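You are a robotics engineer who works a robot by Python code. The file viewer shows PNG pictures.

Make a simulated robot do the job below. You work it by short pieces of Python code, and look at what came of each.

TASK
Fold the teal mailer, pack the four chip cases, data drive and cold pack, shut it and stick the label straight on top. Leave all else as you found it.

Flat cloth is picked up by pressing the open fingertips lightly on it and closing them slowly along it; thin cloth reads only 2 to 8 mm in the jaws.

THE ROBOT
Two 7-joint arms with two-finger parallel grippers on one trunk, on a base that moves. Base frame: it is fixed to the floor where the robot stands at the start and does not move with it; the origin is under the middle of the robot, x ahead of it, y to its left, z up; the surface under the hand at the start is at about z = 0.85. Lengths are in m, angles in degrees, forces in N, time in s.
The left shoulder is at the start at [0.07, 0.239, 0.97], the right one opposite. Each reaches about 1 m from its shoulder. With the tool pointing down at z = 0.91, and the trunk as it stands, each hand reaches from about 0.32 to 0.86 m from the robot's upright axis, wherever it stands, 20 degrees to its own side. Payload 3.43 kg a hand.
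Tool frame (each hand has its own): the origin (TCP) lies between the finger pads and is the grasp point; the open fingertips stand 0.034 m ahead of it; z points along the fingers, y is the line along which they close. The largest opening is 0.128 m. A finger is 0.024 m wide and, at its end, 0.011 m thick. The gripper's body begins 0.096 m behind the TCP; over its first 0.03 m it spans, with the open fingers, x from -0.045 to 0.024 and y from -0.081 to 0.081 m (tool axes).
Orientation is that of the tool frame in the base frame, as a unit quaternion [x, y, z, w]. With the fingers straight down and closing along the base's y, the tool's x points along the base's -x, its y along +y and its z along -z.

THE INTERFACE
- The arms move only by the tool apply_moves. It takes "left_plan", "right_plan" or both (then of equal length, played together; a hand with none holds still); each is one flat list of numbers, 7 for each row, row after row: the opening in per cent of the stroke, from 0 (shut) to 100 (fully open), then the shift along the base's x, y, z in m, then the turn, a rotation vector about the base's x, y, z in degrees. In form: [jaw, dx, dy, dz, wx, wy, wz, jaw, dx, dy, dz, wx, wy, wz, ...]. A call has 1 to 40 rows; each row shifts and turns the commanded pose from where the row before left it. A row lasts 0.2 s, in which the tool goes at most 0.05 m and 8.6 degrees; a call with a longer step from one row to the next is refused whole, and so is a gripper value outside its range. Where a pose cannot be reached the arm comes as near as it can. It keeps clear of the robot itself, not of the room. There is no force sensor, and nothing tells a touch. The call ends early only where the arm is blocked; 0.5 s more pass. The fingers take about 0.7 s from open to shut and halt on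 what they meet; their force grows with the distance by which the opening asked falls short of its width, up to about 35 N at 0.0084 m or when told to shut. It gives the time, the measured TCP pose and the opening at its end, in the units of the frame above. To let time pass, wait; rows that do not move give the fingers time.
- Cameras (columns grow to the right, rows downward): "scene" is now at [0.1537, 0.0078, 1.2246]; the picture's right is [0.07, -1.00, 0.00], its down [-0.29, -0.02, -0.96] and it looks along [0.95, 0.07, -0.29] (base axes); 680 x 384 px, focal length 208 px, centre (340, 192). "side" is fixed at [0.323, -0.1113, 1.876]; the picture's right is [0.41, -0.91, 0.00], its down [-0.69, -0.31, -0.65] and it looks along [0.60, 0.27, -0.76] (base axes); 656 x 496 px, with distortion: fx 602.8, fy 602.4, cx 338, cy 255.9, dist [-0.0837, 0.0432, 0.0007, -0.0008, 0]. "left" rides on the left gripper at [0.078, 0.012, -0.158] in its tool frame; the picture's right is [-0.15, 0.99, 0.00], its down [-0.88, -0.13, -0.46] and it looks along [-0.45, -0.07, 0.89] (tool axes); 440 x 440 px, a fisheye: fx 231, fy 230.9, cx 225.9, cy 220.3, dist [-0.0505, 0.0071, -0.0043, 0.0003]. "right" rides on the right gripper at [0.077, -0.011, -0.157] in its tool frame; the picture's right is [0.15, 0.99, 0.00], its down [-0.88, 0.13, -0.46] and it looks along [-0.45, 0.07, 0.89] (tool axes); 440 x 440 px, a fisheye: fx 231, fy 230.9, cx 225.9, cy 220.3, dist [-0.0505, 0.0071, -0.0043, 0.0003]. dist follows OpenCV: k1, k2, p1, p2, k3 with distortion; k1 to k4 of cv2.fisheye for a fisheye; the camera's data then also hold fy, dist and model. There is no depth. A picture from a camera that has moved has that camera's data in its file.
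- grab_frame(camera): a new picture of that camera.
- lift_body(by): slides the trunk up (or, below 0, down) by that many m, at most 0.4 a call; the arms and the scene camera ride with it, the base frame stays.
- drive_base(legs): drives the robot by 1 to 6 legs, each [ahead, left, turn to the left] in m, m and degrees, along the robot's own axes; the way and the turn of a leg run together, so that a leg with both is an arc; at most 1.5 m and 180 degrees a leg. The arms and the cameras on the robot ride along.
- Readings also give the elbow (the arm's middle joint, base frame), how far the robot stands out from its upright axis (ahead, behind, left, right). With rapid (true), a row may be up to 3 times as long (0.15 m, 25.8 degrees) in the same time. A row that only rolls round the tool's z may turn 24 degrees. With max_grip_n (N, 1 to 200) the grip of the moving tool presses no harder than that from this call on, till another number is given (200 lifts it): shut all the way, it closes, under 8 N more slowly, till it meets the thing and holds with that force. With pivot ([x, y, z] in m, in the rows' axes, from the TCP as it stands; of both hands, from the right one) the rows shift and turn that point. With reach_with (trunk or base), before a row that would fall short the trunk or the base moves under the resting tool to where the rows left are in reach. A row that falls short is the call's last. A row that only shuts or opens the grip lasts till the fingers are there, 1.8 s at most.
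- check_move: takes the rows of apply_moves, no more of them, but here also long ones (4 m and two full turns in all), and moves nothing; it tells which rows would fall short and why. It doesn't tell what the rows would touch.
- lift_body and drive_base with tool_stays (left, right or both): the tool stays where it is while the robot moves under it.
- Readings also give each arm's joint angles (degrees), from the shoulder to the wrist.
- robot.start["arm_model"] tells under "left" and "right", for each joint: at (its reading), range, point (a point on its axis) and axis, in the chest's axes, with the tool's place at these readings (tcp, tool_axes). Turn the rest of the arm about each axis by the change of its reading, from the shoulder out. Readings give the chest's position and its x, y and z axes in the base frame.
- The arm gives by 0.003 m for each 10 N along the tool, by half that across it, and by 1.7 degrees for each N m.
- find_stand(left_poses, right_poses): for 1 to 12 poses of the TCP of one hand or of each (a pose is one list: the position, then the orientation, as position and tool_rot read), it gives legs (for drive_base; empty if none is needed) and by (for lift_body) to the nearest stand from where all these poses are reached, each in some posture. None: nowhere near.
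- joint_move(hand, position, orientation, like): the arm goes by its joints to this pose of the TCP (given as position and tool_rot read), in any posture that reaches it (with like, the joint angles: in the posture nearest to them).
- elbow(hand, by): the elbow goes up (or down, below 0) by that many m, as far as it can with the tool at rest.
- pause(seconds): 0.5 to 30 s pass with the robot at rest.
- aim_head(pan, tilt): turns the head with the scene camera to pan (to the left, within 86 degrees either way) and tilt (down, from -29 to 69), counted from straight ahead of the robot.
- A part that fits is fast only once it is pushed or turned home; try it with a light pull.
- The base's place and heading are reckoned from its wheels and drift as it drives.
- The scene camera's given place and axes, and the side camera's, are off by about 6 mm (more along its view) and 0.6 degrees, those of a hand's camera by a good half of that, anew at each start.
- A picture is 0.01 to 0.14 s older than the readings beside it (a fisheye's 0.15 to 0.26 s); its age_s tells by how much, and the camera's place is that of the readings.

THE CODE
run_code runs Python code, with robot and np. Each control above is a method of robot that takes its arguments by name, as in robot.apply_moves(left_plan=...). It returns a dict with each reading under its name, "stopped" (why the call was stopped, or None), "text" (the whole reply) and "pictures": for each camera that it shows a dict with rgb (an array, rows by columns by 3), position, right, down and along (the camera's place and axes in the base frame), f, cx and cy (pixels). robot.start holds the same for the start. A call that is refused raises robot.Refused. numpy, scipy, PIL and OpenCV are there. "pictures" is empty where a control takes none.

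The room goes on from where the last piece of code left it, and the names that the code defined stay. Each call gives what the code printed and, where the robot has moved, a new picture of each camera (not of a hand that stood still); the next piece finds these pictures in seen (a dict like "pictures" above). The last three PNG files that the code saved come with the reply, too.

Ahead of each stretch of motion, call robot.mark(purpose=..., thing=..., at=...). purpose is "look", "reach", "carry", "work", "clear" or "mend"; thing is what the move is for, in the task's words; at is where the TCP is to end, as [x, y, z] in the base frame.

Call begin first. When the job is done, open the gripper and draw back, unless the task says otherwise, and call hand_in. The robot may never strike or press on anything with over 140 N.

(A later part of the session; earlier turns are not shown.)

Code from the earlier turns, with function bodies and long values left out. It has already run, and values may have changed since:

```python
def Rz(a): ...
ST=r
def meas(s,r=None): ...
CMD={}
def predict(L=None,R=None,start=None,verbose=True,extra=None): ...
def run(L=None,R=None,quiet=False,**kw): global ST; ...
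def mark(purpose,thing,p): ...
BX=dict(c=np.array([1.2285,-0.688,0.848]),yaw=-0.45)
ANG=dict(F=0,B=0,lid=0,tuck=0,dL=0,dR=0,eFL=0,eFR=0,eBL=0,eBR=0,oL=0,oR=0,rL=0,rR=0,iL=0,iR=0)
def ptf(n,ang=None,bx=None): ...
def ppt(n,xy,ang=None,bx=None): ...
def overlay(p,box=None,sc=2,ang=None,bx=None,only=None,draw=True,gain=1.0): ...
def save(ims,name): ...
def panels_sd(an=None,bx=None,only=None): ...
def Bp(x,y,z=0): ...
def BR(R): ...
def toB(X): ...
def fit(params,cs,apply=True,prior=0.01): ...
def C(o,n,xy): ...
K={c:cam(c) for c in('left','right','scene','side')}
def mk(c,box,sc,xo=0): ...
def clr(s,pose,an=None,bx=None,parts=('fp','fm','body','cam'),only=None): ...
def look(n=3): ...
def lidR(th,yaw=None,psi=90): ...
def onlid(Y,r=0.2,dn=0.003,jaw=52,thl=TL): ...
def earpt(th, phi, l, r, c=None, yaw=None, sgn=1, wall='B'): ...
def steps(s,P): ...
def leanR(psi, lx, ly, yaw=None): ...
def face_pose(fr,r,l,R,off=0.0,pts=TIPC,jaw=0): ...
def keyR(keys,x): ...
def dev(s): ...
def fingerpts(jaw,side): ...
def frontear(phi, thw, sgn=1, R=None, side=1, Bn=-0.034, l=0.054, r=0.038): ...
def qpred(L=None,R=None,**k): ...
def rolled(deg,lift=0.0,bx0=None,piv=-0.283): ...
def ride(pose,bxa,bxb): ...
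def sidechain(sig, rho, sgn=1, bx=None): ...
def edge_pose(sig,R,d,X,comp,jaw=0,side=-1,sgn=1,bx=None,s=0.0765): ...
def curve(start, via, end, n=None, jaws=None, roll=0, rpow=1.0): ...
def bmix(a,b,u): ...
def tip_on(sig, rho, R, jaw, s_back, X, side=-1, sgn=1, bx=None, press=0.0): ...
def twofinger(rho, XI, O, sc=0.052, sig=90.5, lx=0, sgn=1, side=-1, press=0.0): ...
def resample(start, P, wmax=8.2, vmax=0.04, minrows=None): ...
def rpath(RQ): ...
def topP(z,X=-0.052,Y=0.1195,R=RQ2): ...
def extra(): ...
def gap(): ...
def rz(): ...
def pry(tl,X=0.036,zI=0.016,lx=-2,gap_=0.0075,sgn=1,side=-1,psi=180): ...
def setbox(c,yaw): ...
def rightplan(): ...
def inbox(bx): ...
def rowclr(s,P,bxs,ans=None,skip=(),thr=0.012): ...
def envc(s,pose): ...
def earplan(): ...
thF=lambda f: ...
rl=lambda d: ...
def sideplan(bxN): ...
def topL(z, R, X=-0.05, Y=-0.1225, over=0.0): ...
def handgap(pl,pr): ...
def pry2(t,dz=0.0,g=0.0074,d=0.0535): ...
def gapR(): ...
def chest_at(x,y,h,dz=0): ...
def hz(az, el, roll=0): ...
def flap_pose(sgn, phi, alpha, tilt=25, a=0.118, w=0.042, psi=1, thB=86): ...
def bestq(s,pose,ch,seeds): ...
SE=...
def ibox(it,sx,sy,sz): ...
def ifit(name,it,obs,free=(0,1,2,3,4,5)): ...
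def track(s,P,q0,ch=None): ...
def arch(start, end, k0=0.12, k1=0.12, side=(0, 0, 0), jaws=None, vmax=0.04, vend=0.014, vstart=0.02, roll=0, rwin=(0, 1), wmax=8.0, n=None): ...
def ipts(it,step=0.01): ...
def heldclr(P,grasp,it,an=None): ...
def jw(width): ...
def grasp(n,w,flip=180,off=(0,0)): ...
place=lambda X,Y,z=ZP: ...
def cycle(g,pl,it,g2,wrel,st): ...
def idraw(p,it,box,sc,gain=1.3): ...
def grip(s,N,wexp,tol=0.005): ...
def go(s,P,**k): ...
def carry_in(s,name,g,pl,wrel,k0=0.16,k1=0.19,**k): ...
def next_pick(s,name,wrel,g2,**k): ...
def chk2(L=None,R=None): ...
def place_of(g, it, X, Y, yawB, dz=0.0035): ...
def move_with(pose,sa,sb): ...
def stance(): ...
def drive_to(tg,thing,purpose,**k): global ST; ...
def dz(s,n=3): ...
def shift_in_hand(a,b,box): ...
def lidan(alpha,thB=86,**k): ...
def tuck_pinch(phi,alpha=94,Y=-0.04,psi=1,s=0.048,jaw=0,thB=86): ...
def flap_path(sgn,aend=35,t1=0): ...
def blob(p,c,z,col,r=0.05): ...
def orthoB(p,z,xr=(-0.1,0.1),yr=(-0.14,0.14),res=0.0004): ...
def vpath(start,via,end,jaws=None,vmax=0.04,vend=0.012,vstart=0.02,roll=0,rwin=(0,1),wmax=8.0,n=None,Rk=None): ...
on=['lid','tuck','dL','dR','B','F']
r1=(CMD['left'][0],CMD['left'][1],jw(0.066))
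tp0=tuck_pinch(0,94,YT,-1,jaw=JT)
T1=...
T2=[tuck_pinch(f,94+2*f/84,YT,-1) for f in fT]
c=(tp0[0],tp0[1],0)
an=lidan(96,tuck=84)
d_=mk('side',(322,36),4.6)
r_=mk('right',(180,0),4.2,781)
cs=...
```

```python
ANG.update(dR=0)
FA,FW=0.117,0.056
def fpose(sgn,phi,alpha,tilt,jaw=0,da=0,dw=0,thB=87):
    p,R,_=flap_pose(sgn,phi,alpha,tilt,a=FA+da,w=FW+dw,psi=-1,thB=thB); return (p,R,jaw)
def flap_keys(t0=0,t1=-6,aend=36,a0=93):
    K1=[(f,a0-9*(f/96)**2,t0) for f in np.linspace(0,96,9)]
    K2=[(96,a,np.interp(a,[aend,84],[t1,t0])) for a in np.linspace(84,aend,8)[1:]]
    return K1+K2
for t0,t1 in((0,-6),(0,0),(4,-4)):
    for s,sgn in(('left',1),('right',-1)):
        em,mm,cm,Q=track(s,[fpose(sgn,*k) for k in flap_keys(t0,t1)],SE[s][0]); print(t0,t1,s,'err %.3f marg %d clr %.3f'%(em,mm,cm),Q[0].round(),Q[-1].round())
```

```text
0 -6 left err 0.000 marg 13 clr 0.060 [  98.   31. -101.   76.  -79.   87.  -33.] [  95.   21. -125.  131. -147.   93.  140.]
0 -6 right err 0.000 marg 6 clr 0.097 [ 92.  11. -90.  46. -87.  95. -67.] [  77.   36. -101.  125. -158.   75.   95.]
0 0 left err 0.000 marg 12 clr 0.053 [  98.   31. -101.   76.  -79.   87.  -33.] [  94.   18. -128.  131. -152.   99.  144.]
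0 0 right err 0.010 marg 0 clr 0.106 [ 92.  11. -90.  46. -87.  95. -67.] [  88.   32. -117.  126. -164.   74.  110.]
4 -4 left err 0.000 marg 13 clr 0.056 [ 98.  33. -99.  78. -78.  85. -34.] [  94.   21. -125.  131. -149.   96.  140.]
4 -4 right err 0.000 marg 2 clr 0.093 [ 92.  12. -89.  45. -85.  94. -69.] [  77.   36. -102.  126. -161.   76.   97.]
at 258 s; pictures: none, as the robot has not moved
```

```python
pl,Rl_=CMD['left'][:2]
a1=(pl,Rl_,26); a2=(pl-Rl_[:,2]*0.03+[0,0,0.008],Rl_,30)
ANG.update(B=87,lid=-1,tuck=28)
JF=30; TF=-4
fL=fpose(1,0,94,TF,JF); fR=fpose(-1,0,94,TF,JF)
tL=toB(fL[0]+fL[1][:,2]*0.034); tR=toB(fR[0]+fR[1][:,2]*0.034); print(tL,tR,toB(a2[0]+a2[1][:,2]*0.034))
hL=fpose(1,0,94,TF,JF,da=0.05); hR=fpose(-1,0,94,TF,JF,da=0.05)
FL1=vpath(a2,[Bp(0.0,0.08,0.255),Bp(0.012,0.145,0.258),Bp(0.055,0.172,0.255),Bp(tL[0]+0.001,tL[1]-0.003,0.232)],fL,rwin=(0.0,0.8),vstart=0.025,vend=0.016)
FR1=vpath(CMD['right'],[Bp(0.04,-0.21,0.255),Bp(0.075,-0.178,0.252),Bp(tR[0]+0.002,tR[1]+0.003,0.228)],fR,rwin=(0.0,0.7),vstart=0.015,vend=0.016,jaws=([0,0.4,1],[40,JF,JF]))
Lp=[a1,a2]+FL1; Rp=[CMD['right']]*(len(Lp)-len(FR1))+FR1
ex=panels_sd(only=['lid','tuck','dL','dR'])
s1=predict(Lp,Rp); print(len(Lp),steps('left',Lp),steps('right',Rp))
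print(rowclr('left',FL1,BX,thr=0.02)); print(rowclr('right',FR1,BX,thr=0.02))
KS=flap_keys(TF,TF,36,94)
FL2=resample(fL[:2]+(0,),[fpose(1,*k) for k in KS[1:]]); FR2=resample(fR[:2]+(0,),[fpose(-1,*k) for k in KS[1:]]); print(len(FL2),len(FR2))
s2=predict(FL2,FR2,start=s1)
for k in KS[::2]:
    an=lidan(k[1],87,dL=k[0],dR=k[0]); print(np.round(k),{n:round(float(v),3) for n,v in clr('left',fpose(1,*k,jaw=2),an).items() if v<0.03 and n!='dL'})
```

```text
[0.0918 0.1743 0.1807] [ 0.0918 -0.1743  0.1807] [0.0098 0.0336 0.2567]
rows 15 close: {}
  left q [ 104.   27. -112.   73.  -72.   85.  -35.] elbow [ 1.416 -0.166  1.354] ikerr 0.0001
  right q [ 94.   8. -94.  43. -87.  96. -68.] elbow [ 0.996 -0.691  1.295] ikerr 0.0001
15 (np.float64(0.033), np.float64(7.5)) (np.float64(0.039), np.float64(4.9))
[(11, {'dL': 0.015}), (12, {'dL': 0.018})]
[(5, {'dR': 0.015}), (6, {'dR': 0.018})]
18 18
rows 18 close: {}
  left q [ 105.   11. -139.  131. -145.   86.  155.] elbow [ 1.368 -0.262  1.357] ikerr 0.0
  right q [  79.   36. -104.  126. -161.   75.   98.] elbow [ 0.809 -0.791  1.19 ] ikerr 0.0
[ 0. 94. -4.] {}
[24. 93. -4.] {'tuck': 0.027}
[48. 92. -4.] {'tuck': 0.016}
[72. 89. -4.] {'tuck': 0.011}
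[96. 85. -4.] {'tuck': 0.001}
[96. 70. -4.] {'tuck': 0.001}
[96. 57. -4.] {'tuck': 0.001}
[96. 43. -4.] {'tuck': 0.001, 'eFL': 0.02, 'oL': 0.02, 'rL': 0.019, 'iL': 0.019}
at 258 s; pictures: none, as the robot has not moved
```

```python
mark('reach','teal mailer',fL[0]); ok=run(Lp,Rp)
look(4)
save([overlay(K['left'],sc=2,gain=1.3,only=on),overlay(K['right'],sc=2,gain=1.3,only=on)],'a.png')
save([overlay(K['side'],(322,36,502,226),4.6,gain=1.3,only=on),overlay(K['scene'],(250,92,390,232),6,gain=1.3,only=on)],'b.png')
```

```text
t 262.7
  left p [ 1.4725 -0.4709  1.0644] dev [ 0.2  0.2 -0.6] cam [ 2.4 -0.6 -1.4] deg [0.2 0.1 0.1] open 0.0384 q [ 104   27 -112   74  -72   85  -34] el [ 1.42 -0.16  1.36]
  right p [ 1.3059 -0.7707  1.0674] dev [2.1 0.3 2.4] cam [1.6 0.2 2. ] deg [ 0.2 -0.5 -0.1] open 0.0387 q [ 94   9 -93  45 -88  96 -67] el [ 0.99 -0.69  1.3 ]
at 263 s; pictures: scene, right, left, side, a.png, b.png
```

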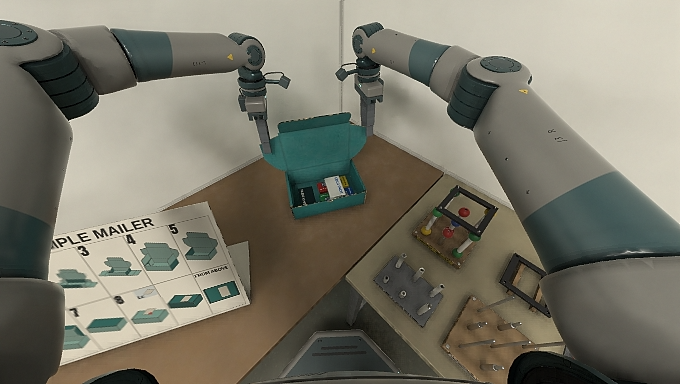

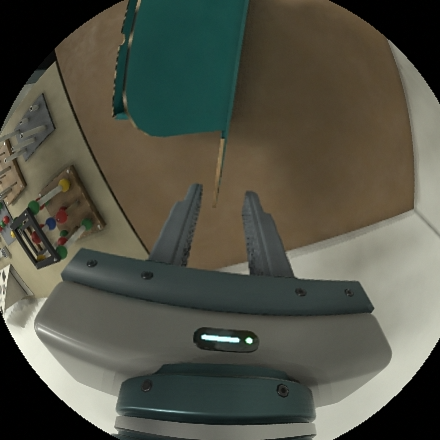

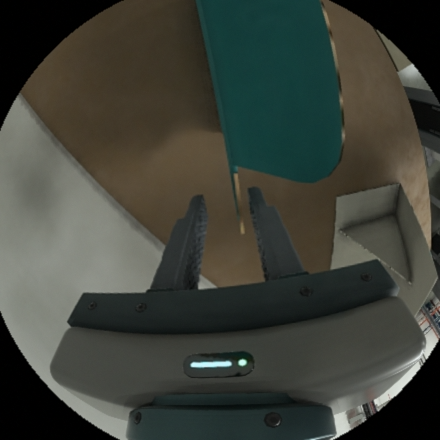

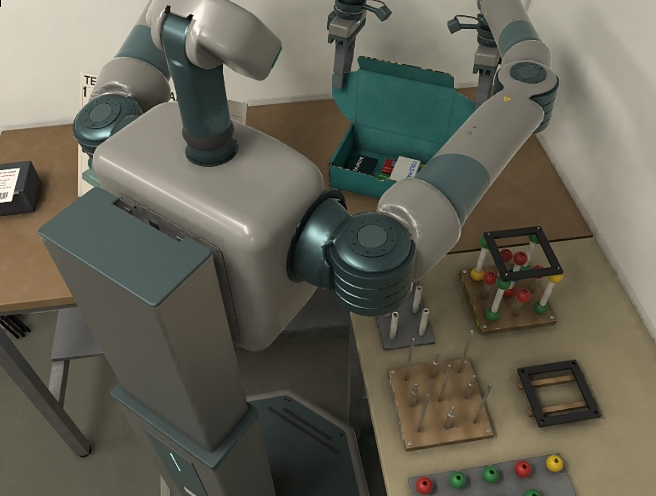

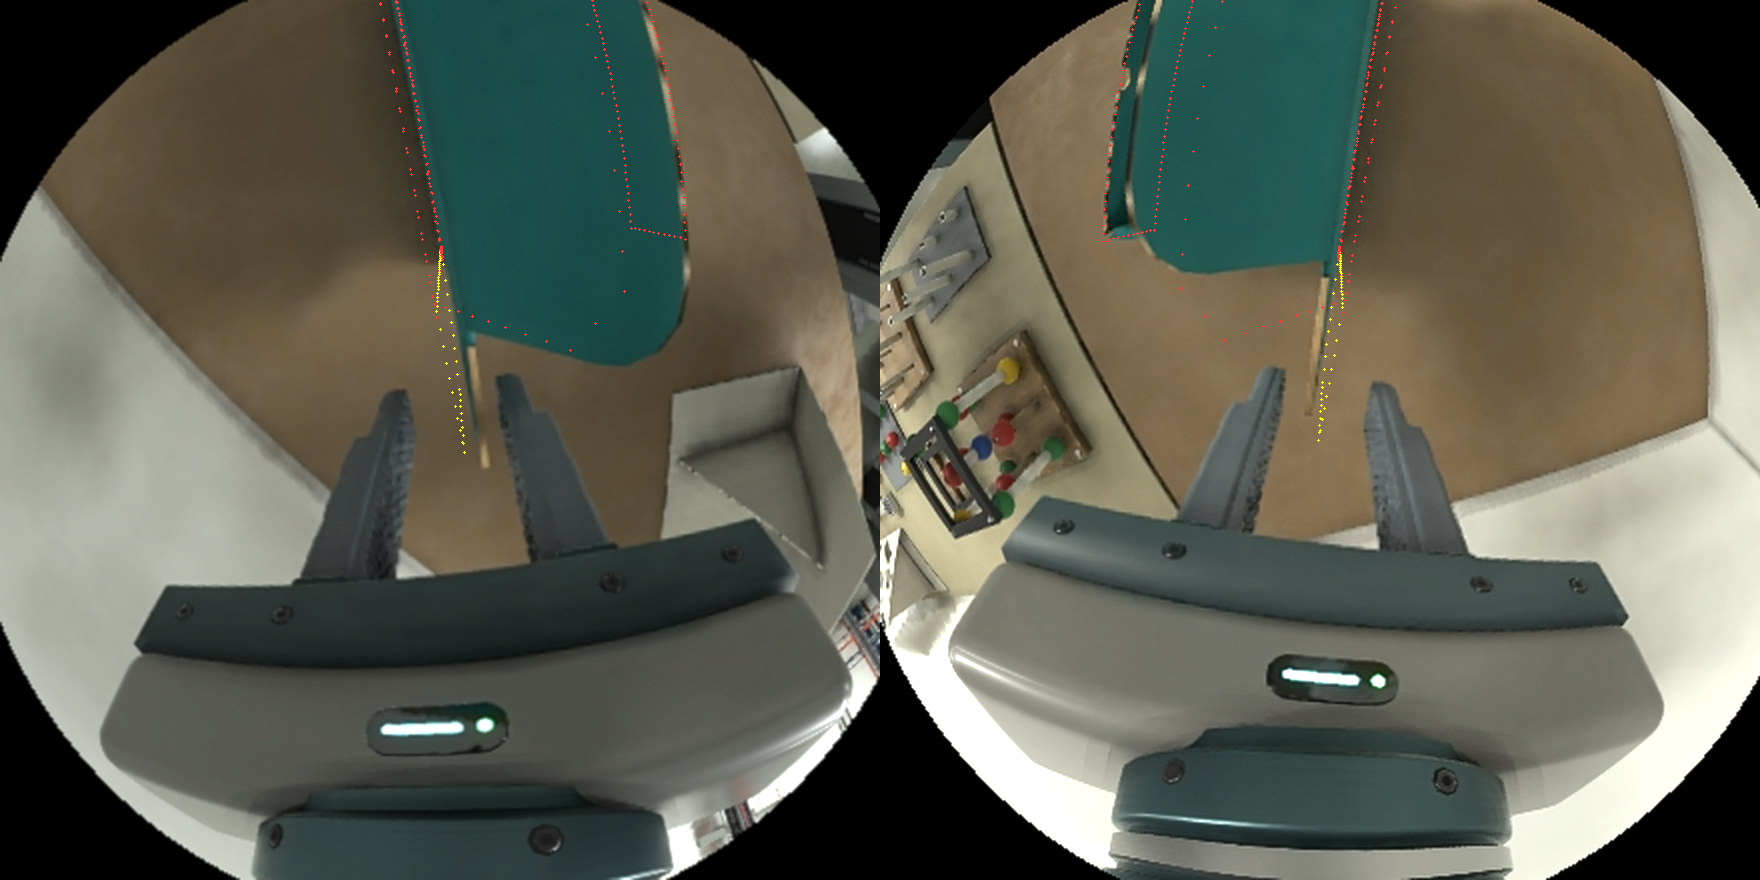

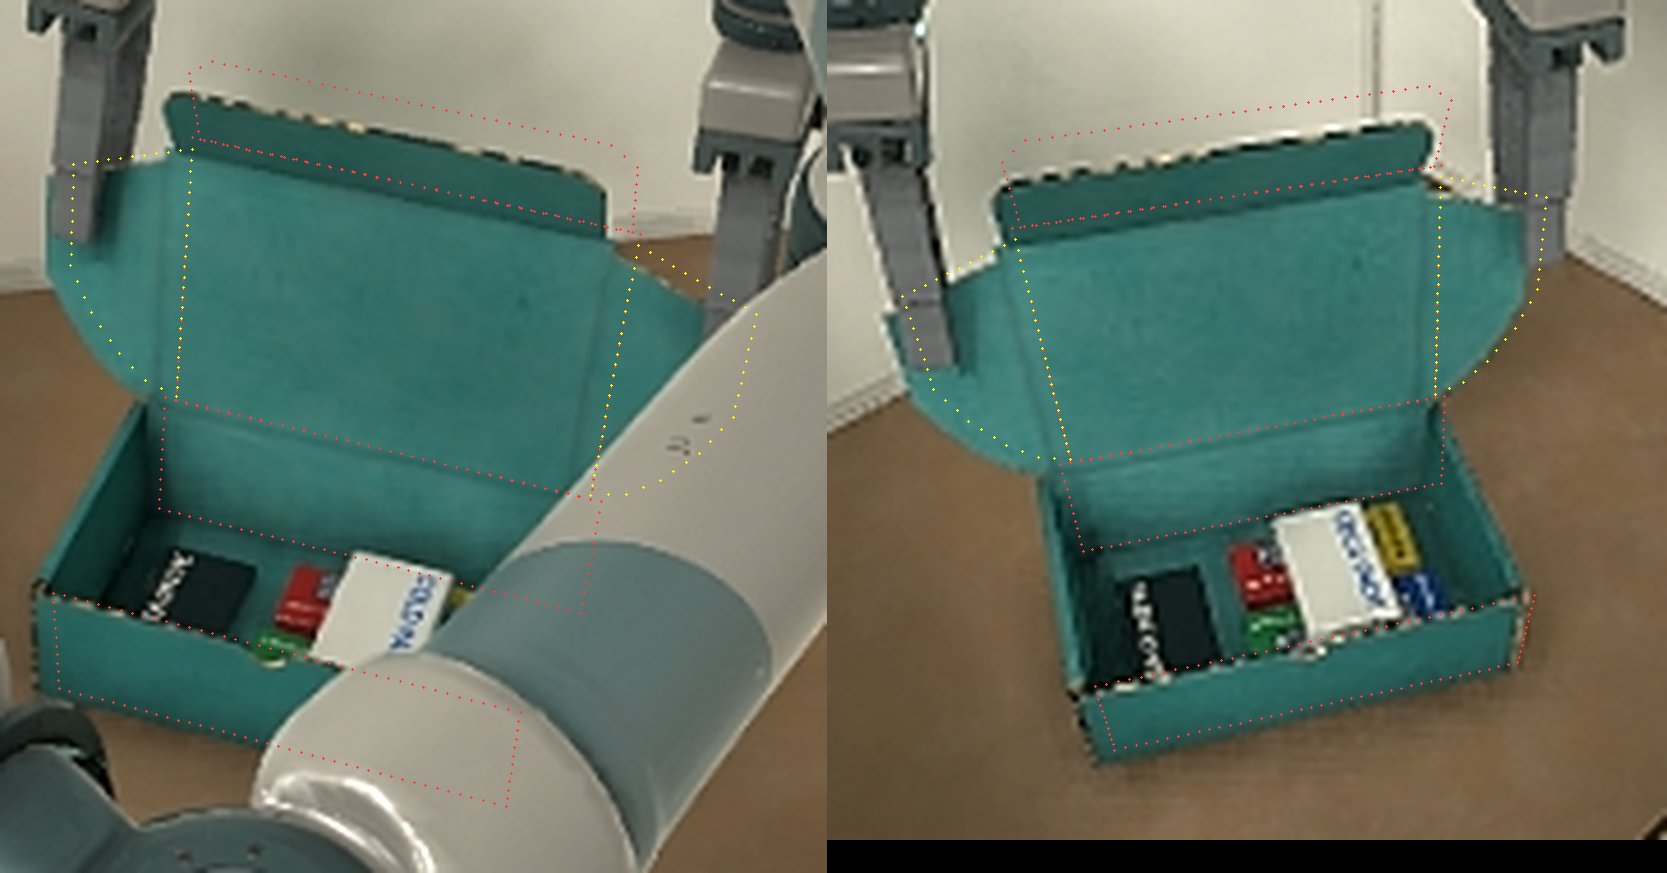

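```python
d_=mk('side',(322,36),4.6); s_=mk('scene',(250,92),6,827); r_=mk('right',(0,0),2,880); l_=mk('left',(0,0),2)
cs=[C(d_(38,590),'F',(-.1555,.124)),C(d_(36,688),'base',(-.0805,.1265)),C(d_(47,174),'dL',(.287,.182)),C(d_(47,272),'dL',(.226,.182)),C(d_(170,152),'lid',(.3165,.1175)),C(d_(610,241),'lid',(.3165,-.1175)),C(d_(148,400),'B',(.1565,.124)),C(d_(270,655),'F',(-.1555,0)),
C(s_(1078,692),'F',(-.1555,.124)),C(s_(1093,763),'base',(-.0805,.1265)),C(s_(1520,597),'F',(-.1555,-.124)),C(s_(1508,670),'base',(-.0805,-.1265)),C(s_(886,317),'dL',(.287,.182)),C(s_(1424,177),'lid',(.3165,-.1175)),C(s_(1002,248),'lid',(.3165,.1175)),C(s_(1426,405),'B',(.1565,-.1175)),
C(l_(486,466),'dL',(.287,.182)),C(l_(472,346),'dL',(.31,.1175)),C(l_(472,332),'tuck',(.3165,.1135)),C(l_(622,366),'tuck',(.372,.1135)),C(l_(680,200),'tuck',[(.3855,.1),(.3855,-.1)]),C(l_(654,40),'tuck',[(.3855,.1),(.3855,-.1)]),
C(r_(1309,415),'dR',(.287,-.182)),C(r_(1325,278),'dR',(.31,-.1175)),C(r_(1326,262),'tuck',(.3165,-.1135)),C(r_(1192,273),'tuck',(.372,-.1135)),C(r_(1130,190),'tuck',[(.3855,.1),(.3855,-.1)]),C(r_(1150,30),'tuck',[(.3855,.1),(.3855,-.1)]),C(r_(1106,232),'F',(-.1555,-.124)),C(r_(1126,78),'F',(-.1555,0))]
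fit(['x','y','z','yaw','F','B','lid','tuck','dR','dL'],cs)
for s,n,sg in(('left','dL',1),('right','dR',-1)):
    p,R=meas(s); print(s,((ppt(n,(.287,sg*.182))-p)@R).round(4),((ppt(n,(.31,sg*.1175))-p)@R).round(4))
```

```text
x 1309.4±1.7, y -565.6±1.0, z 846.5±0.6, yaw -28.9±0.1, F 85.4±1.7, B 86.5±2.5, lid 2.2±3.3, tuck 32.0±1.2, dR -0.1±0.8, dL 0.0±0.8 
 res [-0.4  0.9  0.2  0.7  0.5  0.1  0.4  0.2 -0.7 -0.7  1.1  0.6 -0.5  0.2
 -1.1 -0.9  0.1  0.3  0.5 -0.3 -0.4  0.5 -0.2 -0.1 -0.2 -0.4  0.4  0.7
 -1.1 -0.2 -1.1 -0.   0.  -0.6 -1.2 -5.3 -1.1 -1.4  3.   4.9 -0.7 -0.4
  0.1 -1.1  0.4 -3.5  0.   0.1 -6.3  4.   1.4  3.8  0.8 -1.9 -0.3 -1.8]
left [-0.0193  0.0081  0.0136] [ 0.0434  0.0088 -0.0139]
right [ 0.0001 -0.0069  0.0151] [ 0.063  -0.0086 -0.0119]
at 263 s; pictures: none, as the robot has not moved
```

```python
BX['c'][2]=0.8505; ANG.update(dR=0,dL=0,tuck=34,B=86.5,lid=2.3)
FA,FW,TF=0.117,0.060,-2
OFF={'left':np.array([-0.001,0,0.0005]),'right':np.array([-0.0015,0,-0.002])}
def fp2(s,phi,alpha,jaw=0,thB=86.5,**k):
    p,R,j=fpose(1 if s=='left' else -1,phi,alpha,TF,jaw,thB=thB,**k); return (p+OFF[s],R,j)
A0=91.3; AE=37
KS=[(f,A0-6*(f/96)**2,86.5) for f in np.linspace(0,96,13)][1:]+[(96,a,np.interp(a,[AE,85],[88,86.5])) for a in np.linspace(A0-6,AE,8)[1:]]
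PL={s:[fp2(s,0,A0,20),fp2(s,0,A0,0)]+[fp2(s,f,a,thB=b) for f,a,b in KS] for s in('left','right')}
print(steps('left',PL['left']),steps('right',PL['right'])); s2=predict(PL['left'],PL['right'])
for f,a,b in KS[8::2]:
    an=lidan(a,b,dL=f,dR=f); print(round(f),round(a),{n:round(float(v),3) for n,v in clr('left',fp2('left',f,a,2,thB=b),an).items() if v<0.03 and n!='dL'})
print(chk2(PL['left'],PL['right']))
```

```text
(np.float64(0.018), np.float64(8.1)) (np.float64(0.018), np.float64(8.1))
rows 21 close: {}
  left q [ 103.   12. -138.  132. -146.   90.  155.] elbow [ 1.375 -0.257  1.344] ikerr 0.0001
  right q [  78.   35. -104.  127. -163.   77.   99.] elbow [ 0.815 -0.789  1.183] ikerr 0.0001
72 88 {'tuck': 0.014}
88 86 {'tuck': 0.006}
96 78 {'tuck': 0.004}
96 65 {'tuck': 0.004}
96 51 {'tuck': 0.004}
96 37 {'F': 0.029, 'tuck': 0.004, 'eFL': 0.006, 'oL': 0.007, 'rL': 0.004, 'iL': 0.004}
every row is in reach
at 263 s; pictures: scene, side
```

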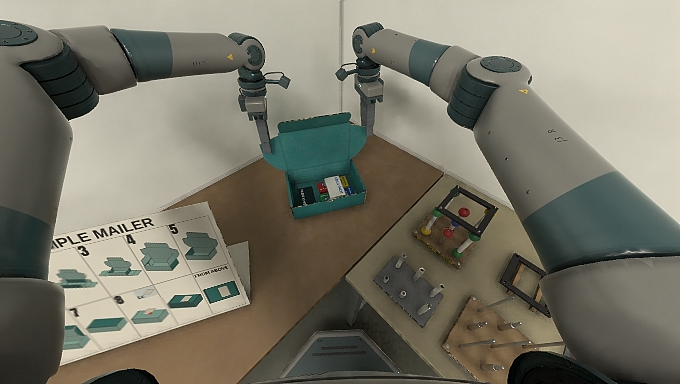

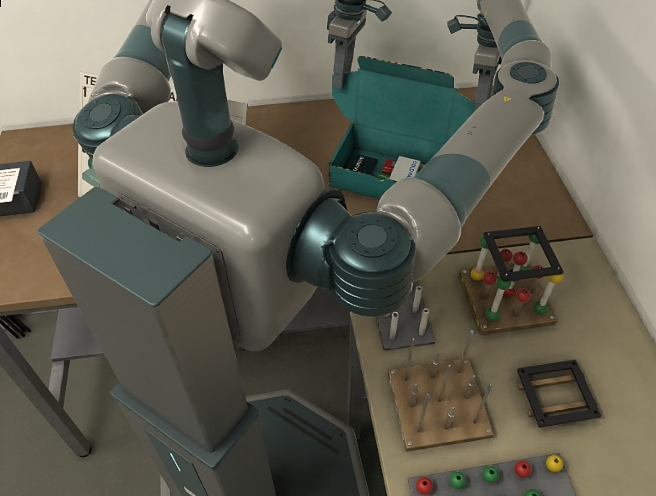

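```python
mark('work','teal mailer',PL['left'][-1][0])
ok=run(PL['left'][:2],PL['right'][:2],quiet=True); print(ST['left_opening'],ST['right_opening'])
if ok and max(ST['left_opening'],ST['right_opening'])<0.006:
    ok=run(PL['left'][2:16],PL['right'][2:16])
f,a,b=KS[13]; an=lidan(a,b,dL=f,dR=f); look(4); print(f,a)
save([overlay(K['left'],sc=2,gain=1.3,only=on,ang=an),overlay(K['right'],sc=2,gain=1.3,only=on,ang=an)],'a.png')
save([overlay(K['side'],(312,50,492,226),4.6,gain=1.3,only=on+['oL','oR'],ang=an),overlay(K['scene'],(260,100,400,232),6,gain=1.3,only=on+['oL','oR'],ang=an)],'b.png')
```

```text
0.0016 0.0018
t 268.3
  left p [ 1.3491 -0.46    1.041 ] dev [0.3 0.7 1. ] cam [1.9 0.8 0.4] deg [ 0.2  0.1 -0.4] open 0.0016 q [ 116   26 -126  113  -94   61  104] el [ 1.4  -0.14  1.43]
  right p [ 1.2429 -0.656   1.0398] dev [ 2.2 -0.4  2.3] cam [ 1.  -1.2  0.6] deg [-0.5 -0.1 -0.1] open 0.0019 q [  93   27  -95  102 -103   78   69] el [ 0.87 -0.77  1.29]
96 71.5
at 268 s; pictures: scene, right, left, side, a.png, b.png
```

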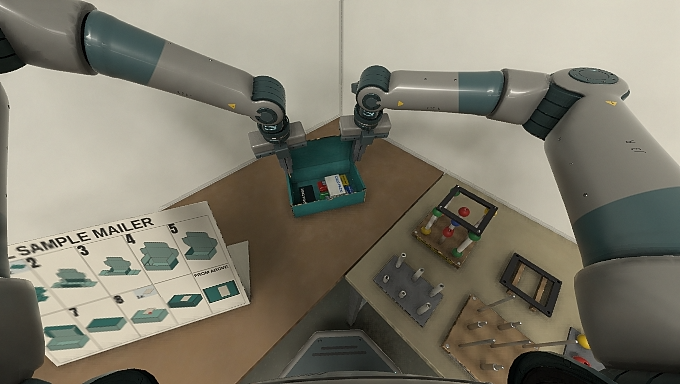

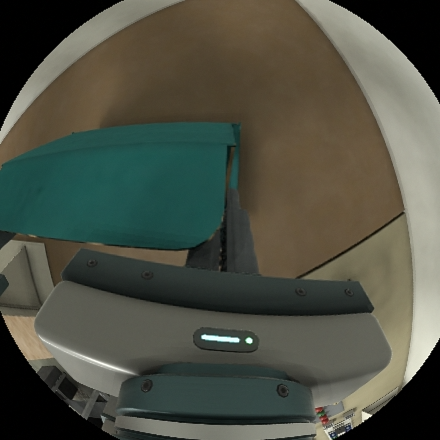

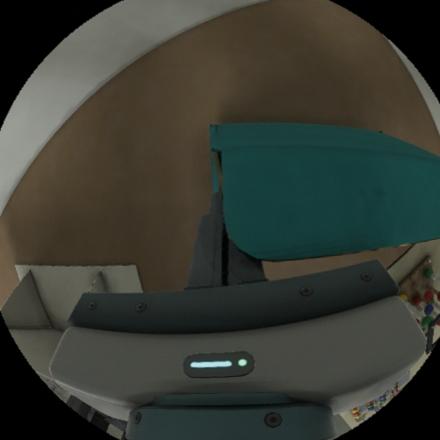

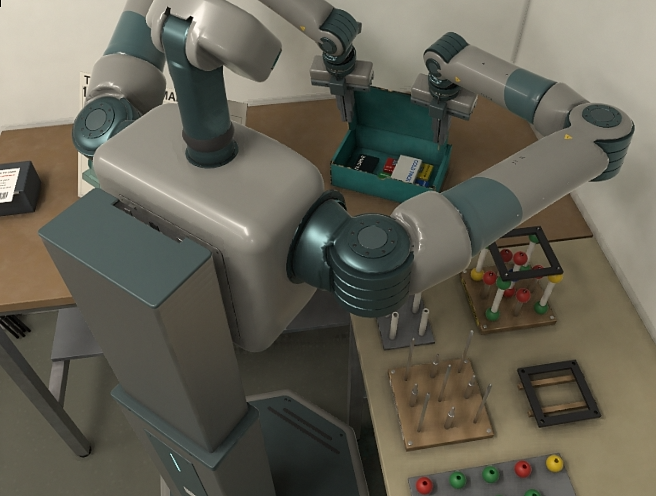

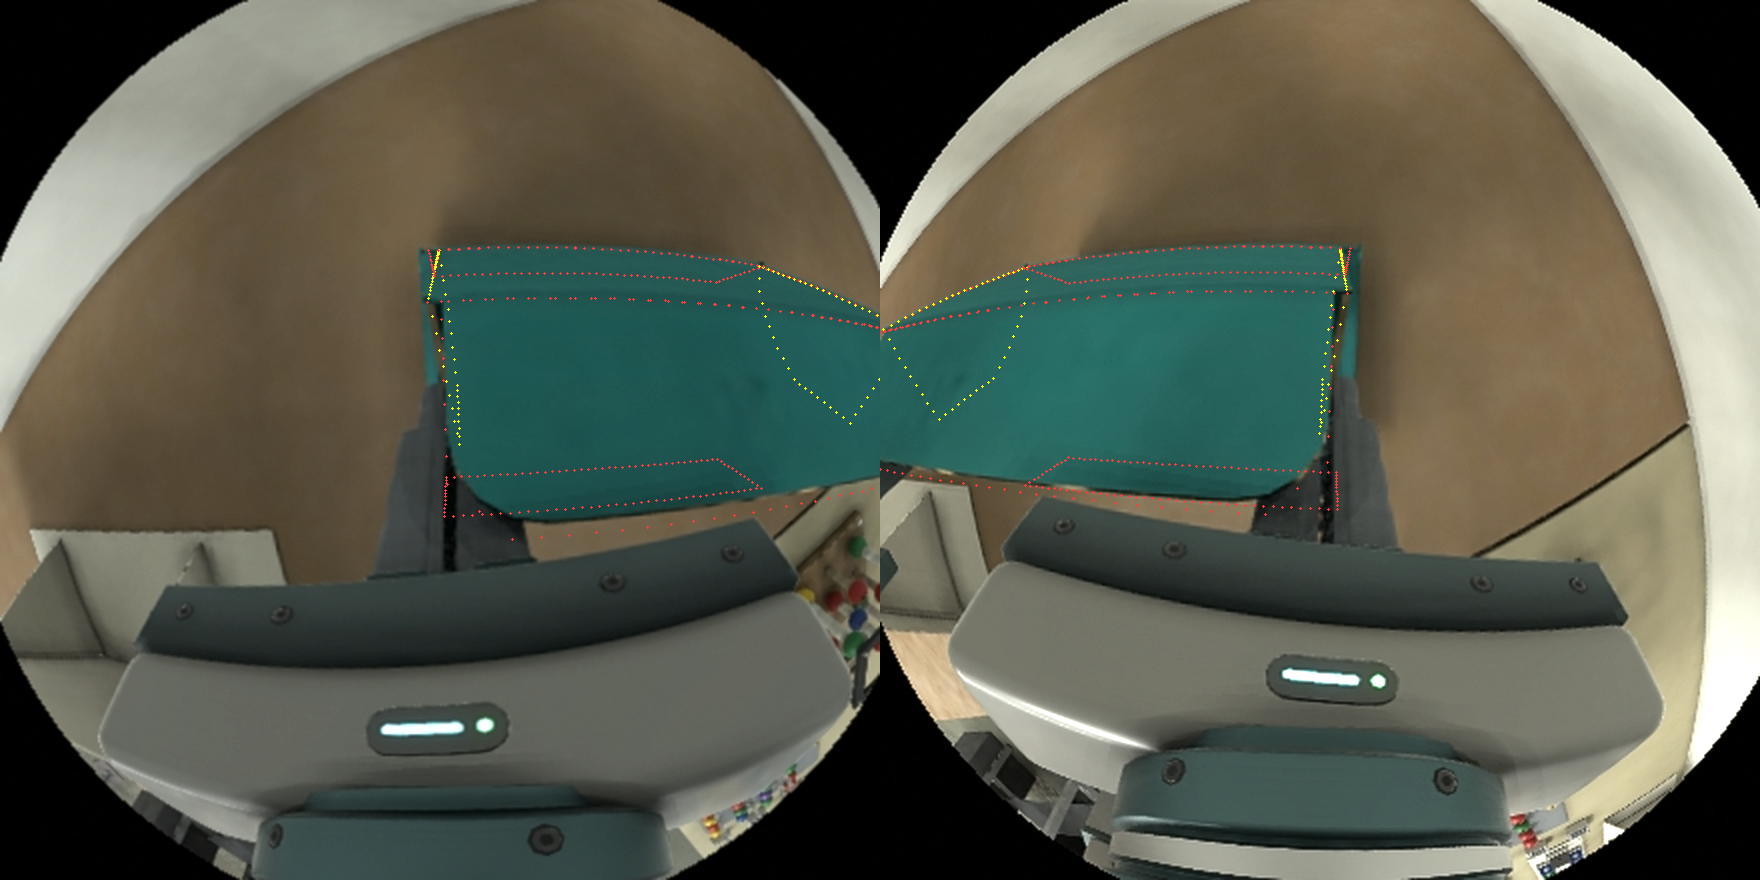

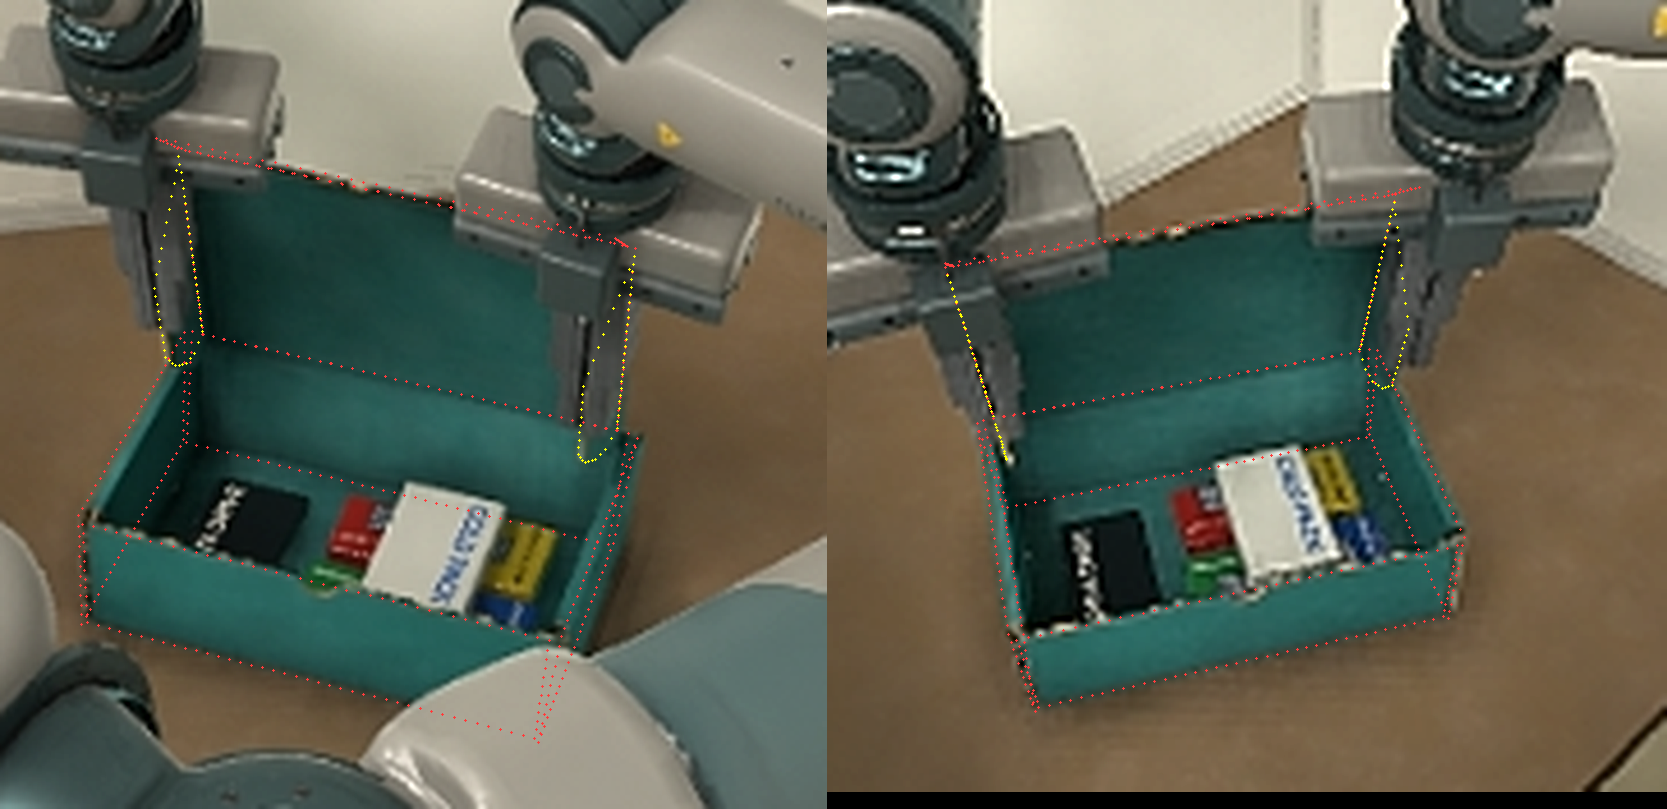

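```python
ok=run(PL['left'][16:],PL['right'][16:]); print(extra())
f,a,b=KS[-1]; an=lidan(a,b,dL=f,dR=f,tuck=32); look(4); print(f,a)
save([overlay(K['left'],(100,60,440,300),2.6,gain=1.5,draw=False),overlay(K['right'],(0,60,340,300),2.6,gain=1.5,draw=False)],'a.png')
save([overlay(K['side'],(300,70,480,236),4.6,gain=1.3,only=on+['oL','oR'],ang=an),overlay(K['scene'],(260,120,400,242),6,gain=1.3,only=on+['oL','oR'],ang=an)],'b.png')
```

```text
t 270.4
  left p [ 1.3076 -0.4383  0.9648] dev [ 0.7 -0.7  1.2] cam [-0.1  0.5 -0.3] deg [-0.2 -0.1 -0.5] open 0.0016 q [  96   19 -129  133 -150   96  145] el [ 1.4  -0.22  1.3 ]
  right p [ 1.1991 -0.6334  0.9641] dev [ 0.4 -0.9  3. ] cam [ 2.1 -1.1  1.9] deg [-0.7 -0.3 -0.2] open 0.0019 q [  78   35 -105  127 -164   78  100] el [ 0.81 -0.79  1.19]
[]
96 37.0
at 270 s; pictures: scene, right, left, side, a.png, b.png
```

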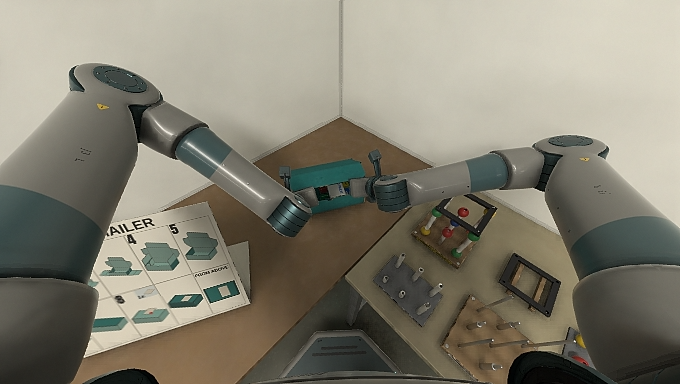

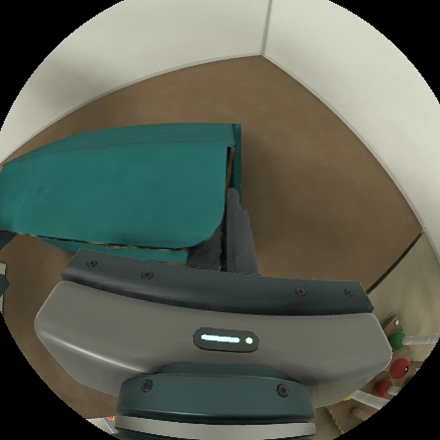

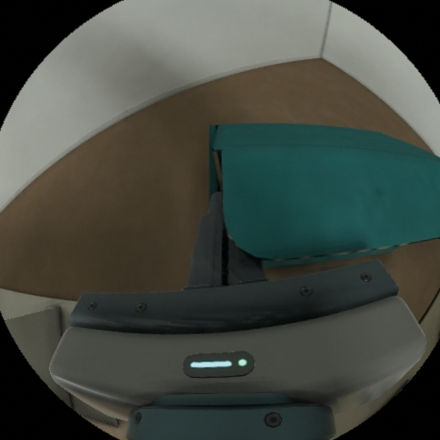

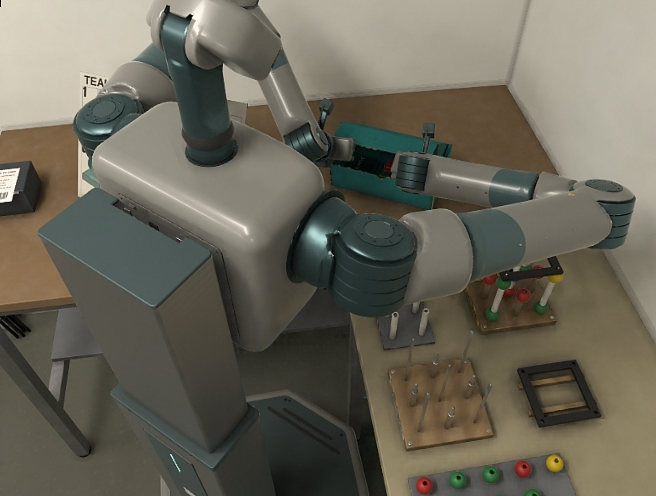

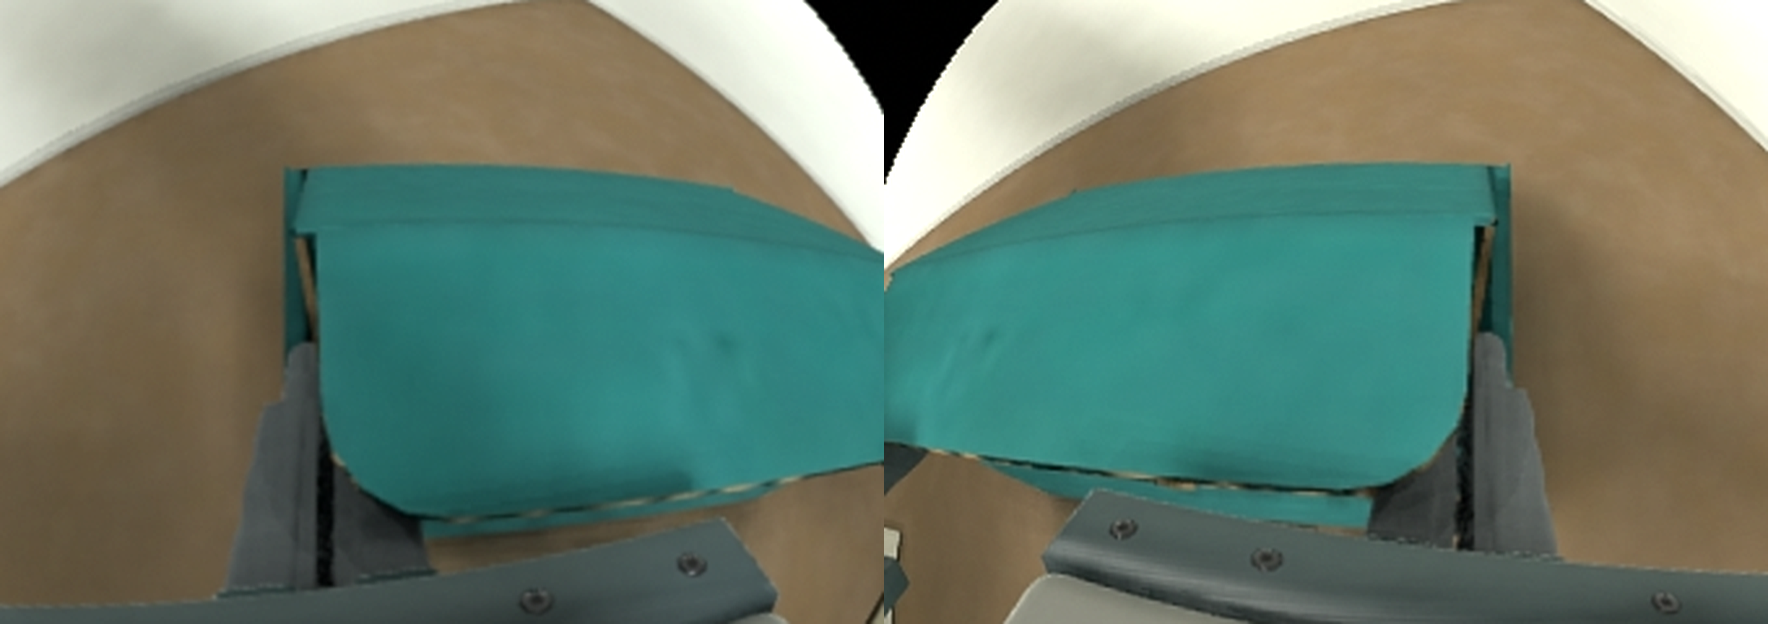

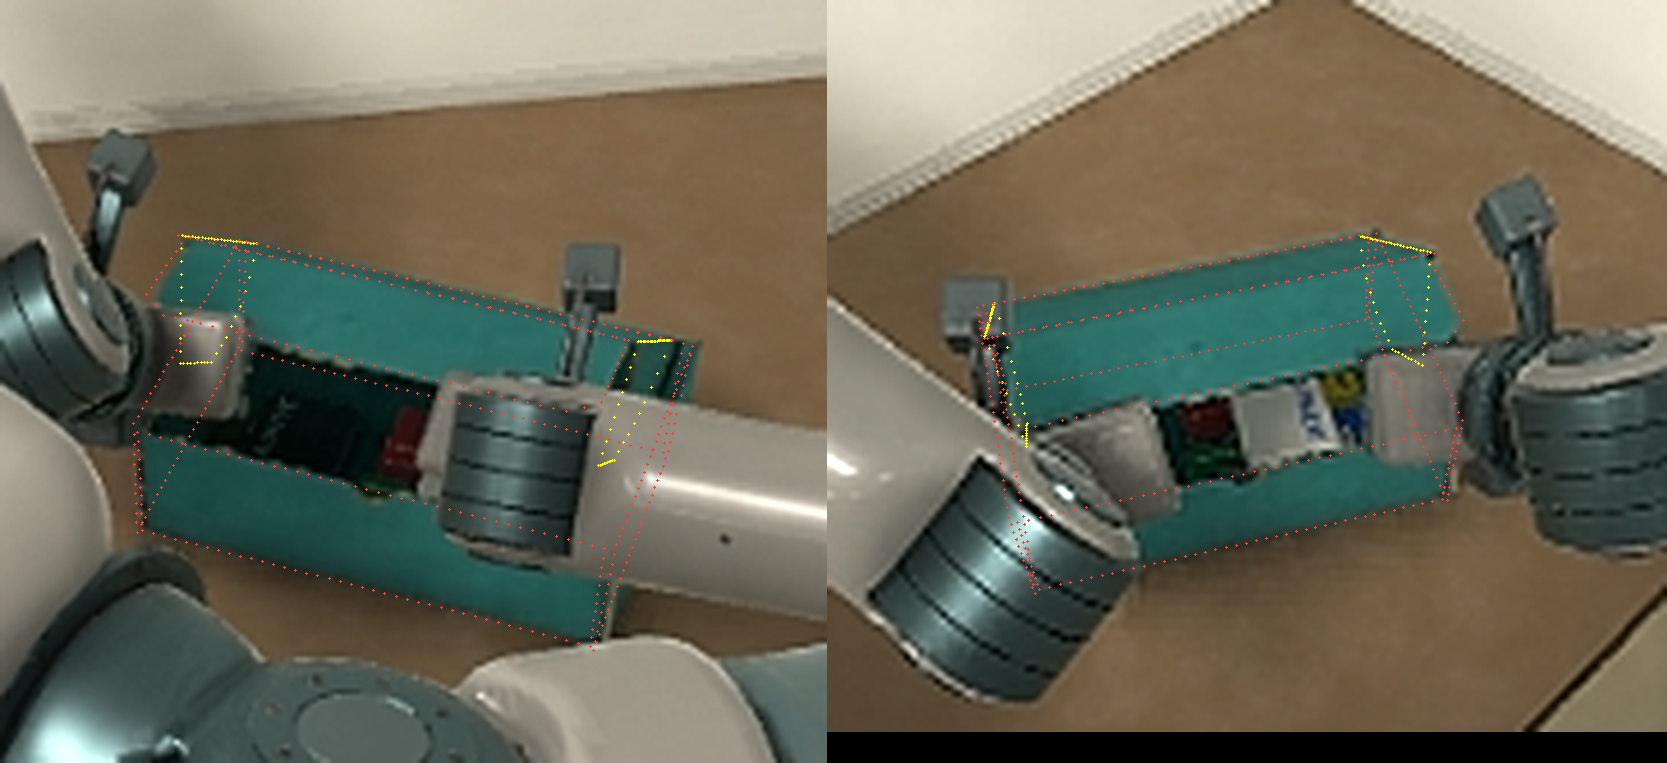

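```python
BX['c']=BX['c']+BR(np.array([0.002,0,0])); ANG.update(B=88.5,lid=180-88.5-37,dL=90,dR=90,tuck=33)
def elR(el,az=0):
    # tool pointing toward +X (box frame) and down by el; jaws along Y; camera on the upper/back side
    e=np.radians(el); z=np.array([np.cos(e),0,-np.sin(e)]); x=np.array([np.sin(e),0,np.cos(e)]); return BR(Rz(np.radians(az))@np.stack([x,np.cross(z,x),z],1))
def outer(n,an,x0):
    R_,t_=ptf(n,an); return (R_@[x0,0,0]+t_,R_)
def lid_press(alpha,a,Y,R,off=0.0,thB=88.5): return face_pose(outer('lid',lidan(alpha,thB),0.1565),a,Y,R,off)
def exit_flap(s):
    sg=1 if s=='left' else -1; p,R,_=CMD[s]; y=BR(np.array([0,sg,0.]))
    return [(p+y*0.005,R,15),(p+y*0.008-R[:,2]*0.02,R,15),(p+y*0.014-R[:,2]*0.04,R,15)]
AP=0.065; YP=-0.055; RP=elR(76)
e_=exit_flap('right'); t0=toB(e_[-1][0]+e_[-1][1][:,2]*0.034); print(t0)
top0=lid_press(37,AP,YP,RP,0.001); tt=toB(top0[0]+top0[1][:,2]*0.034); print(tt)
Rp=e_+vpath(e_[-1],[Bp(t0[0]+0.002,-0.148,t0[2]+0.012),Bp(-0.035,-0.15,0.15),Bp(0.002,-0.125,0.172),Bp(0.026,-0.075,0.155)],top0,jaws=([0,0.2,1],[15,0,0]),rwin=(0.05,0.75),vstart=0.02,vend=0.012)
print(len(Rp),steps('right',Rp)); s1=predict(None,Rp)
for i,p in enumerate(Rp): print(i,toB(p[0]+p[1][:,2]*0.034).round(3),round(p[2]),{n:round(float(v),3) for n,v in clr('right',p).items() if v<0.012})
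```

```text
[-0.0713 -0.1261  0.1143]
[ 0.0375 -0.055   0.1243]
11 (np.float64(0.038), np.float64(7.7))
rows 11 close: {}
  right q [  94.   15. -101.   86.  -98.   73.   60.] elbow [ 0.951 -0.728  1.292] ikerr 0.0
0 [-0.04  -0.117  0.089] 15 {'tuck': 0.006, 'dR': 0.007, 'eFR': 0.004, 'oR': 0.002, 'rR': 0.001, 'iR': 0.002}
1 [-0.056 -0.12   0.102] 15 {'tuck': 0.006, 'dR': 0.004}
2 [-0.071 -0.126  0.114] 15 {'tuck': 0.006, 'dR': 0.007}
3 [-0.069 -0.148  0.127] 6 {}
4 [-0.044 -0.152  0.144] 0 {}
5 [-0.021 -0.145  0.159] 0 {}
6 [-0.003 -0.132  0.17 ] 0 {'lid': 0.012, 'dR': 0.012}
7 [ 0.012 -0.108  0.172] 0 {}
8 [ 0.025 -0.077  0.157] 0 {}
9 [ 0.033 -0.062  0.137] 0 {'lid': 0.008}
10 [ 0.038 -0.055  0.124] 0 {'lid': 0.001}
at 270 s; pictures: none, as the robot has not moved
```

```python
def exit_flap(s):
    sg=1 if s=='left' else -1; p,R,_=CMD[s]; y=BR(np.array([0,sg,0.]))
    return [(p,R,13),(p+y*0.006-R[:,2]*0.016,R,15),(p+y*0.013-R[:,2]*0.04,R,15)]
e_=exit_flap('right'); top0=lid_press(37,AP,YP,RP,0.0); top0=(top0[0]+OFF['right'],top0[1],0)
Rp=e_+vpath(e_[-1],[Bp(t0[0]+0.002,-0.15,t0[2]+0.012),Bp(-0.035,-0.153,0.153),Bp(0.003,-0.128,0.177),Bp(0.027,-0.075,0.158)],top0,jaws=([0,0.2,1],[15,0,0]),rwin=(0.05,0.75),vstart=0.02,vend=0.012)
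print(steps('right',Rp)); mark('reach','teal mailer',top0[0]); ok=run(None,Rp); print(extra())
look(4)
save([overlay(K['left'],(100,60,440,300),2.6,gain=1.5,only=on),overlay(K['right'],(40,100,400,340),2.6,gain=1.5,only=on)],'a.png')
save([overlay(K['side'],(300,70,480,236),4.6,gain=1.3,only=on+['oL','oR']),overlay(K['scene'],(260,120,400,242),6,gain=1.3,only=on+['oL','oR'])],'b.png')
```

```text
(np.float64(0.039), np.float64(7.9))
t 273.4
  left p [ 1.3063 -0.4373  0.9626] dev [-0.5  0.3 -1. ] cam [-0.4  0.7 -0.7] deg [-0.4 -0.3 -0.4] open 0.0016 q [  96   19 -129  133 -150   97  146] el [ 1.4  -0.22  1.3 ]
  right p [ 1.3094 -0.6297  1.0082] dev [ 1.2 -1.1  3.2] cam [ 1.2 -1.   2.7] deg [-0.4  0.2  0.1] open 0.0 q [  93   16 -100   88  -99   75   60] el [ 0.95 -0.73  1.29]
[]
at 273 s; pictures: scene, right, side, a.png, b.png
```

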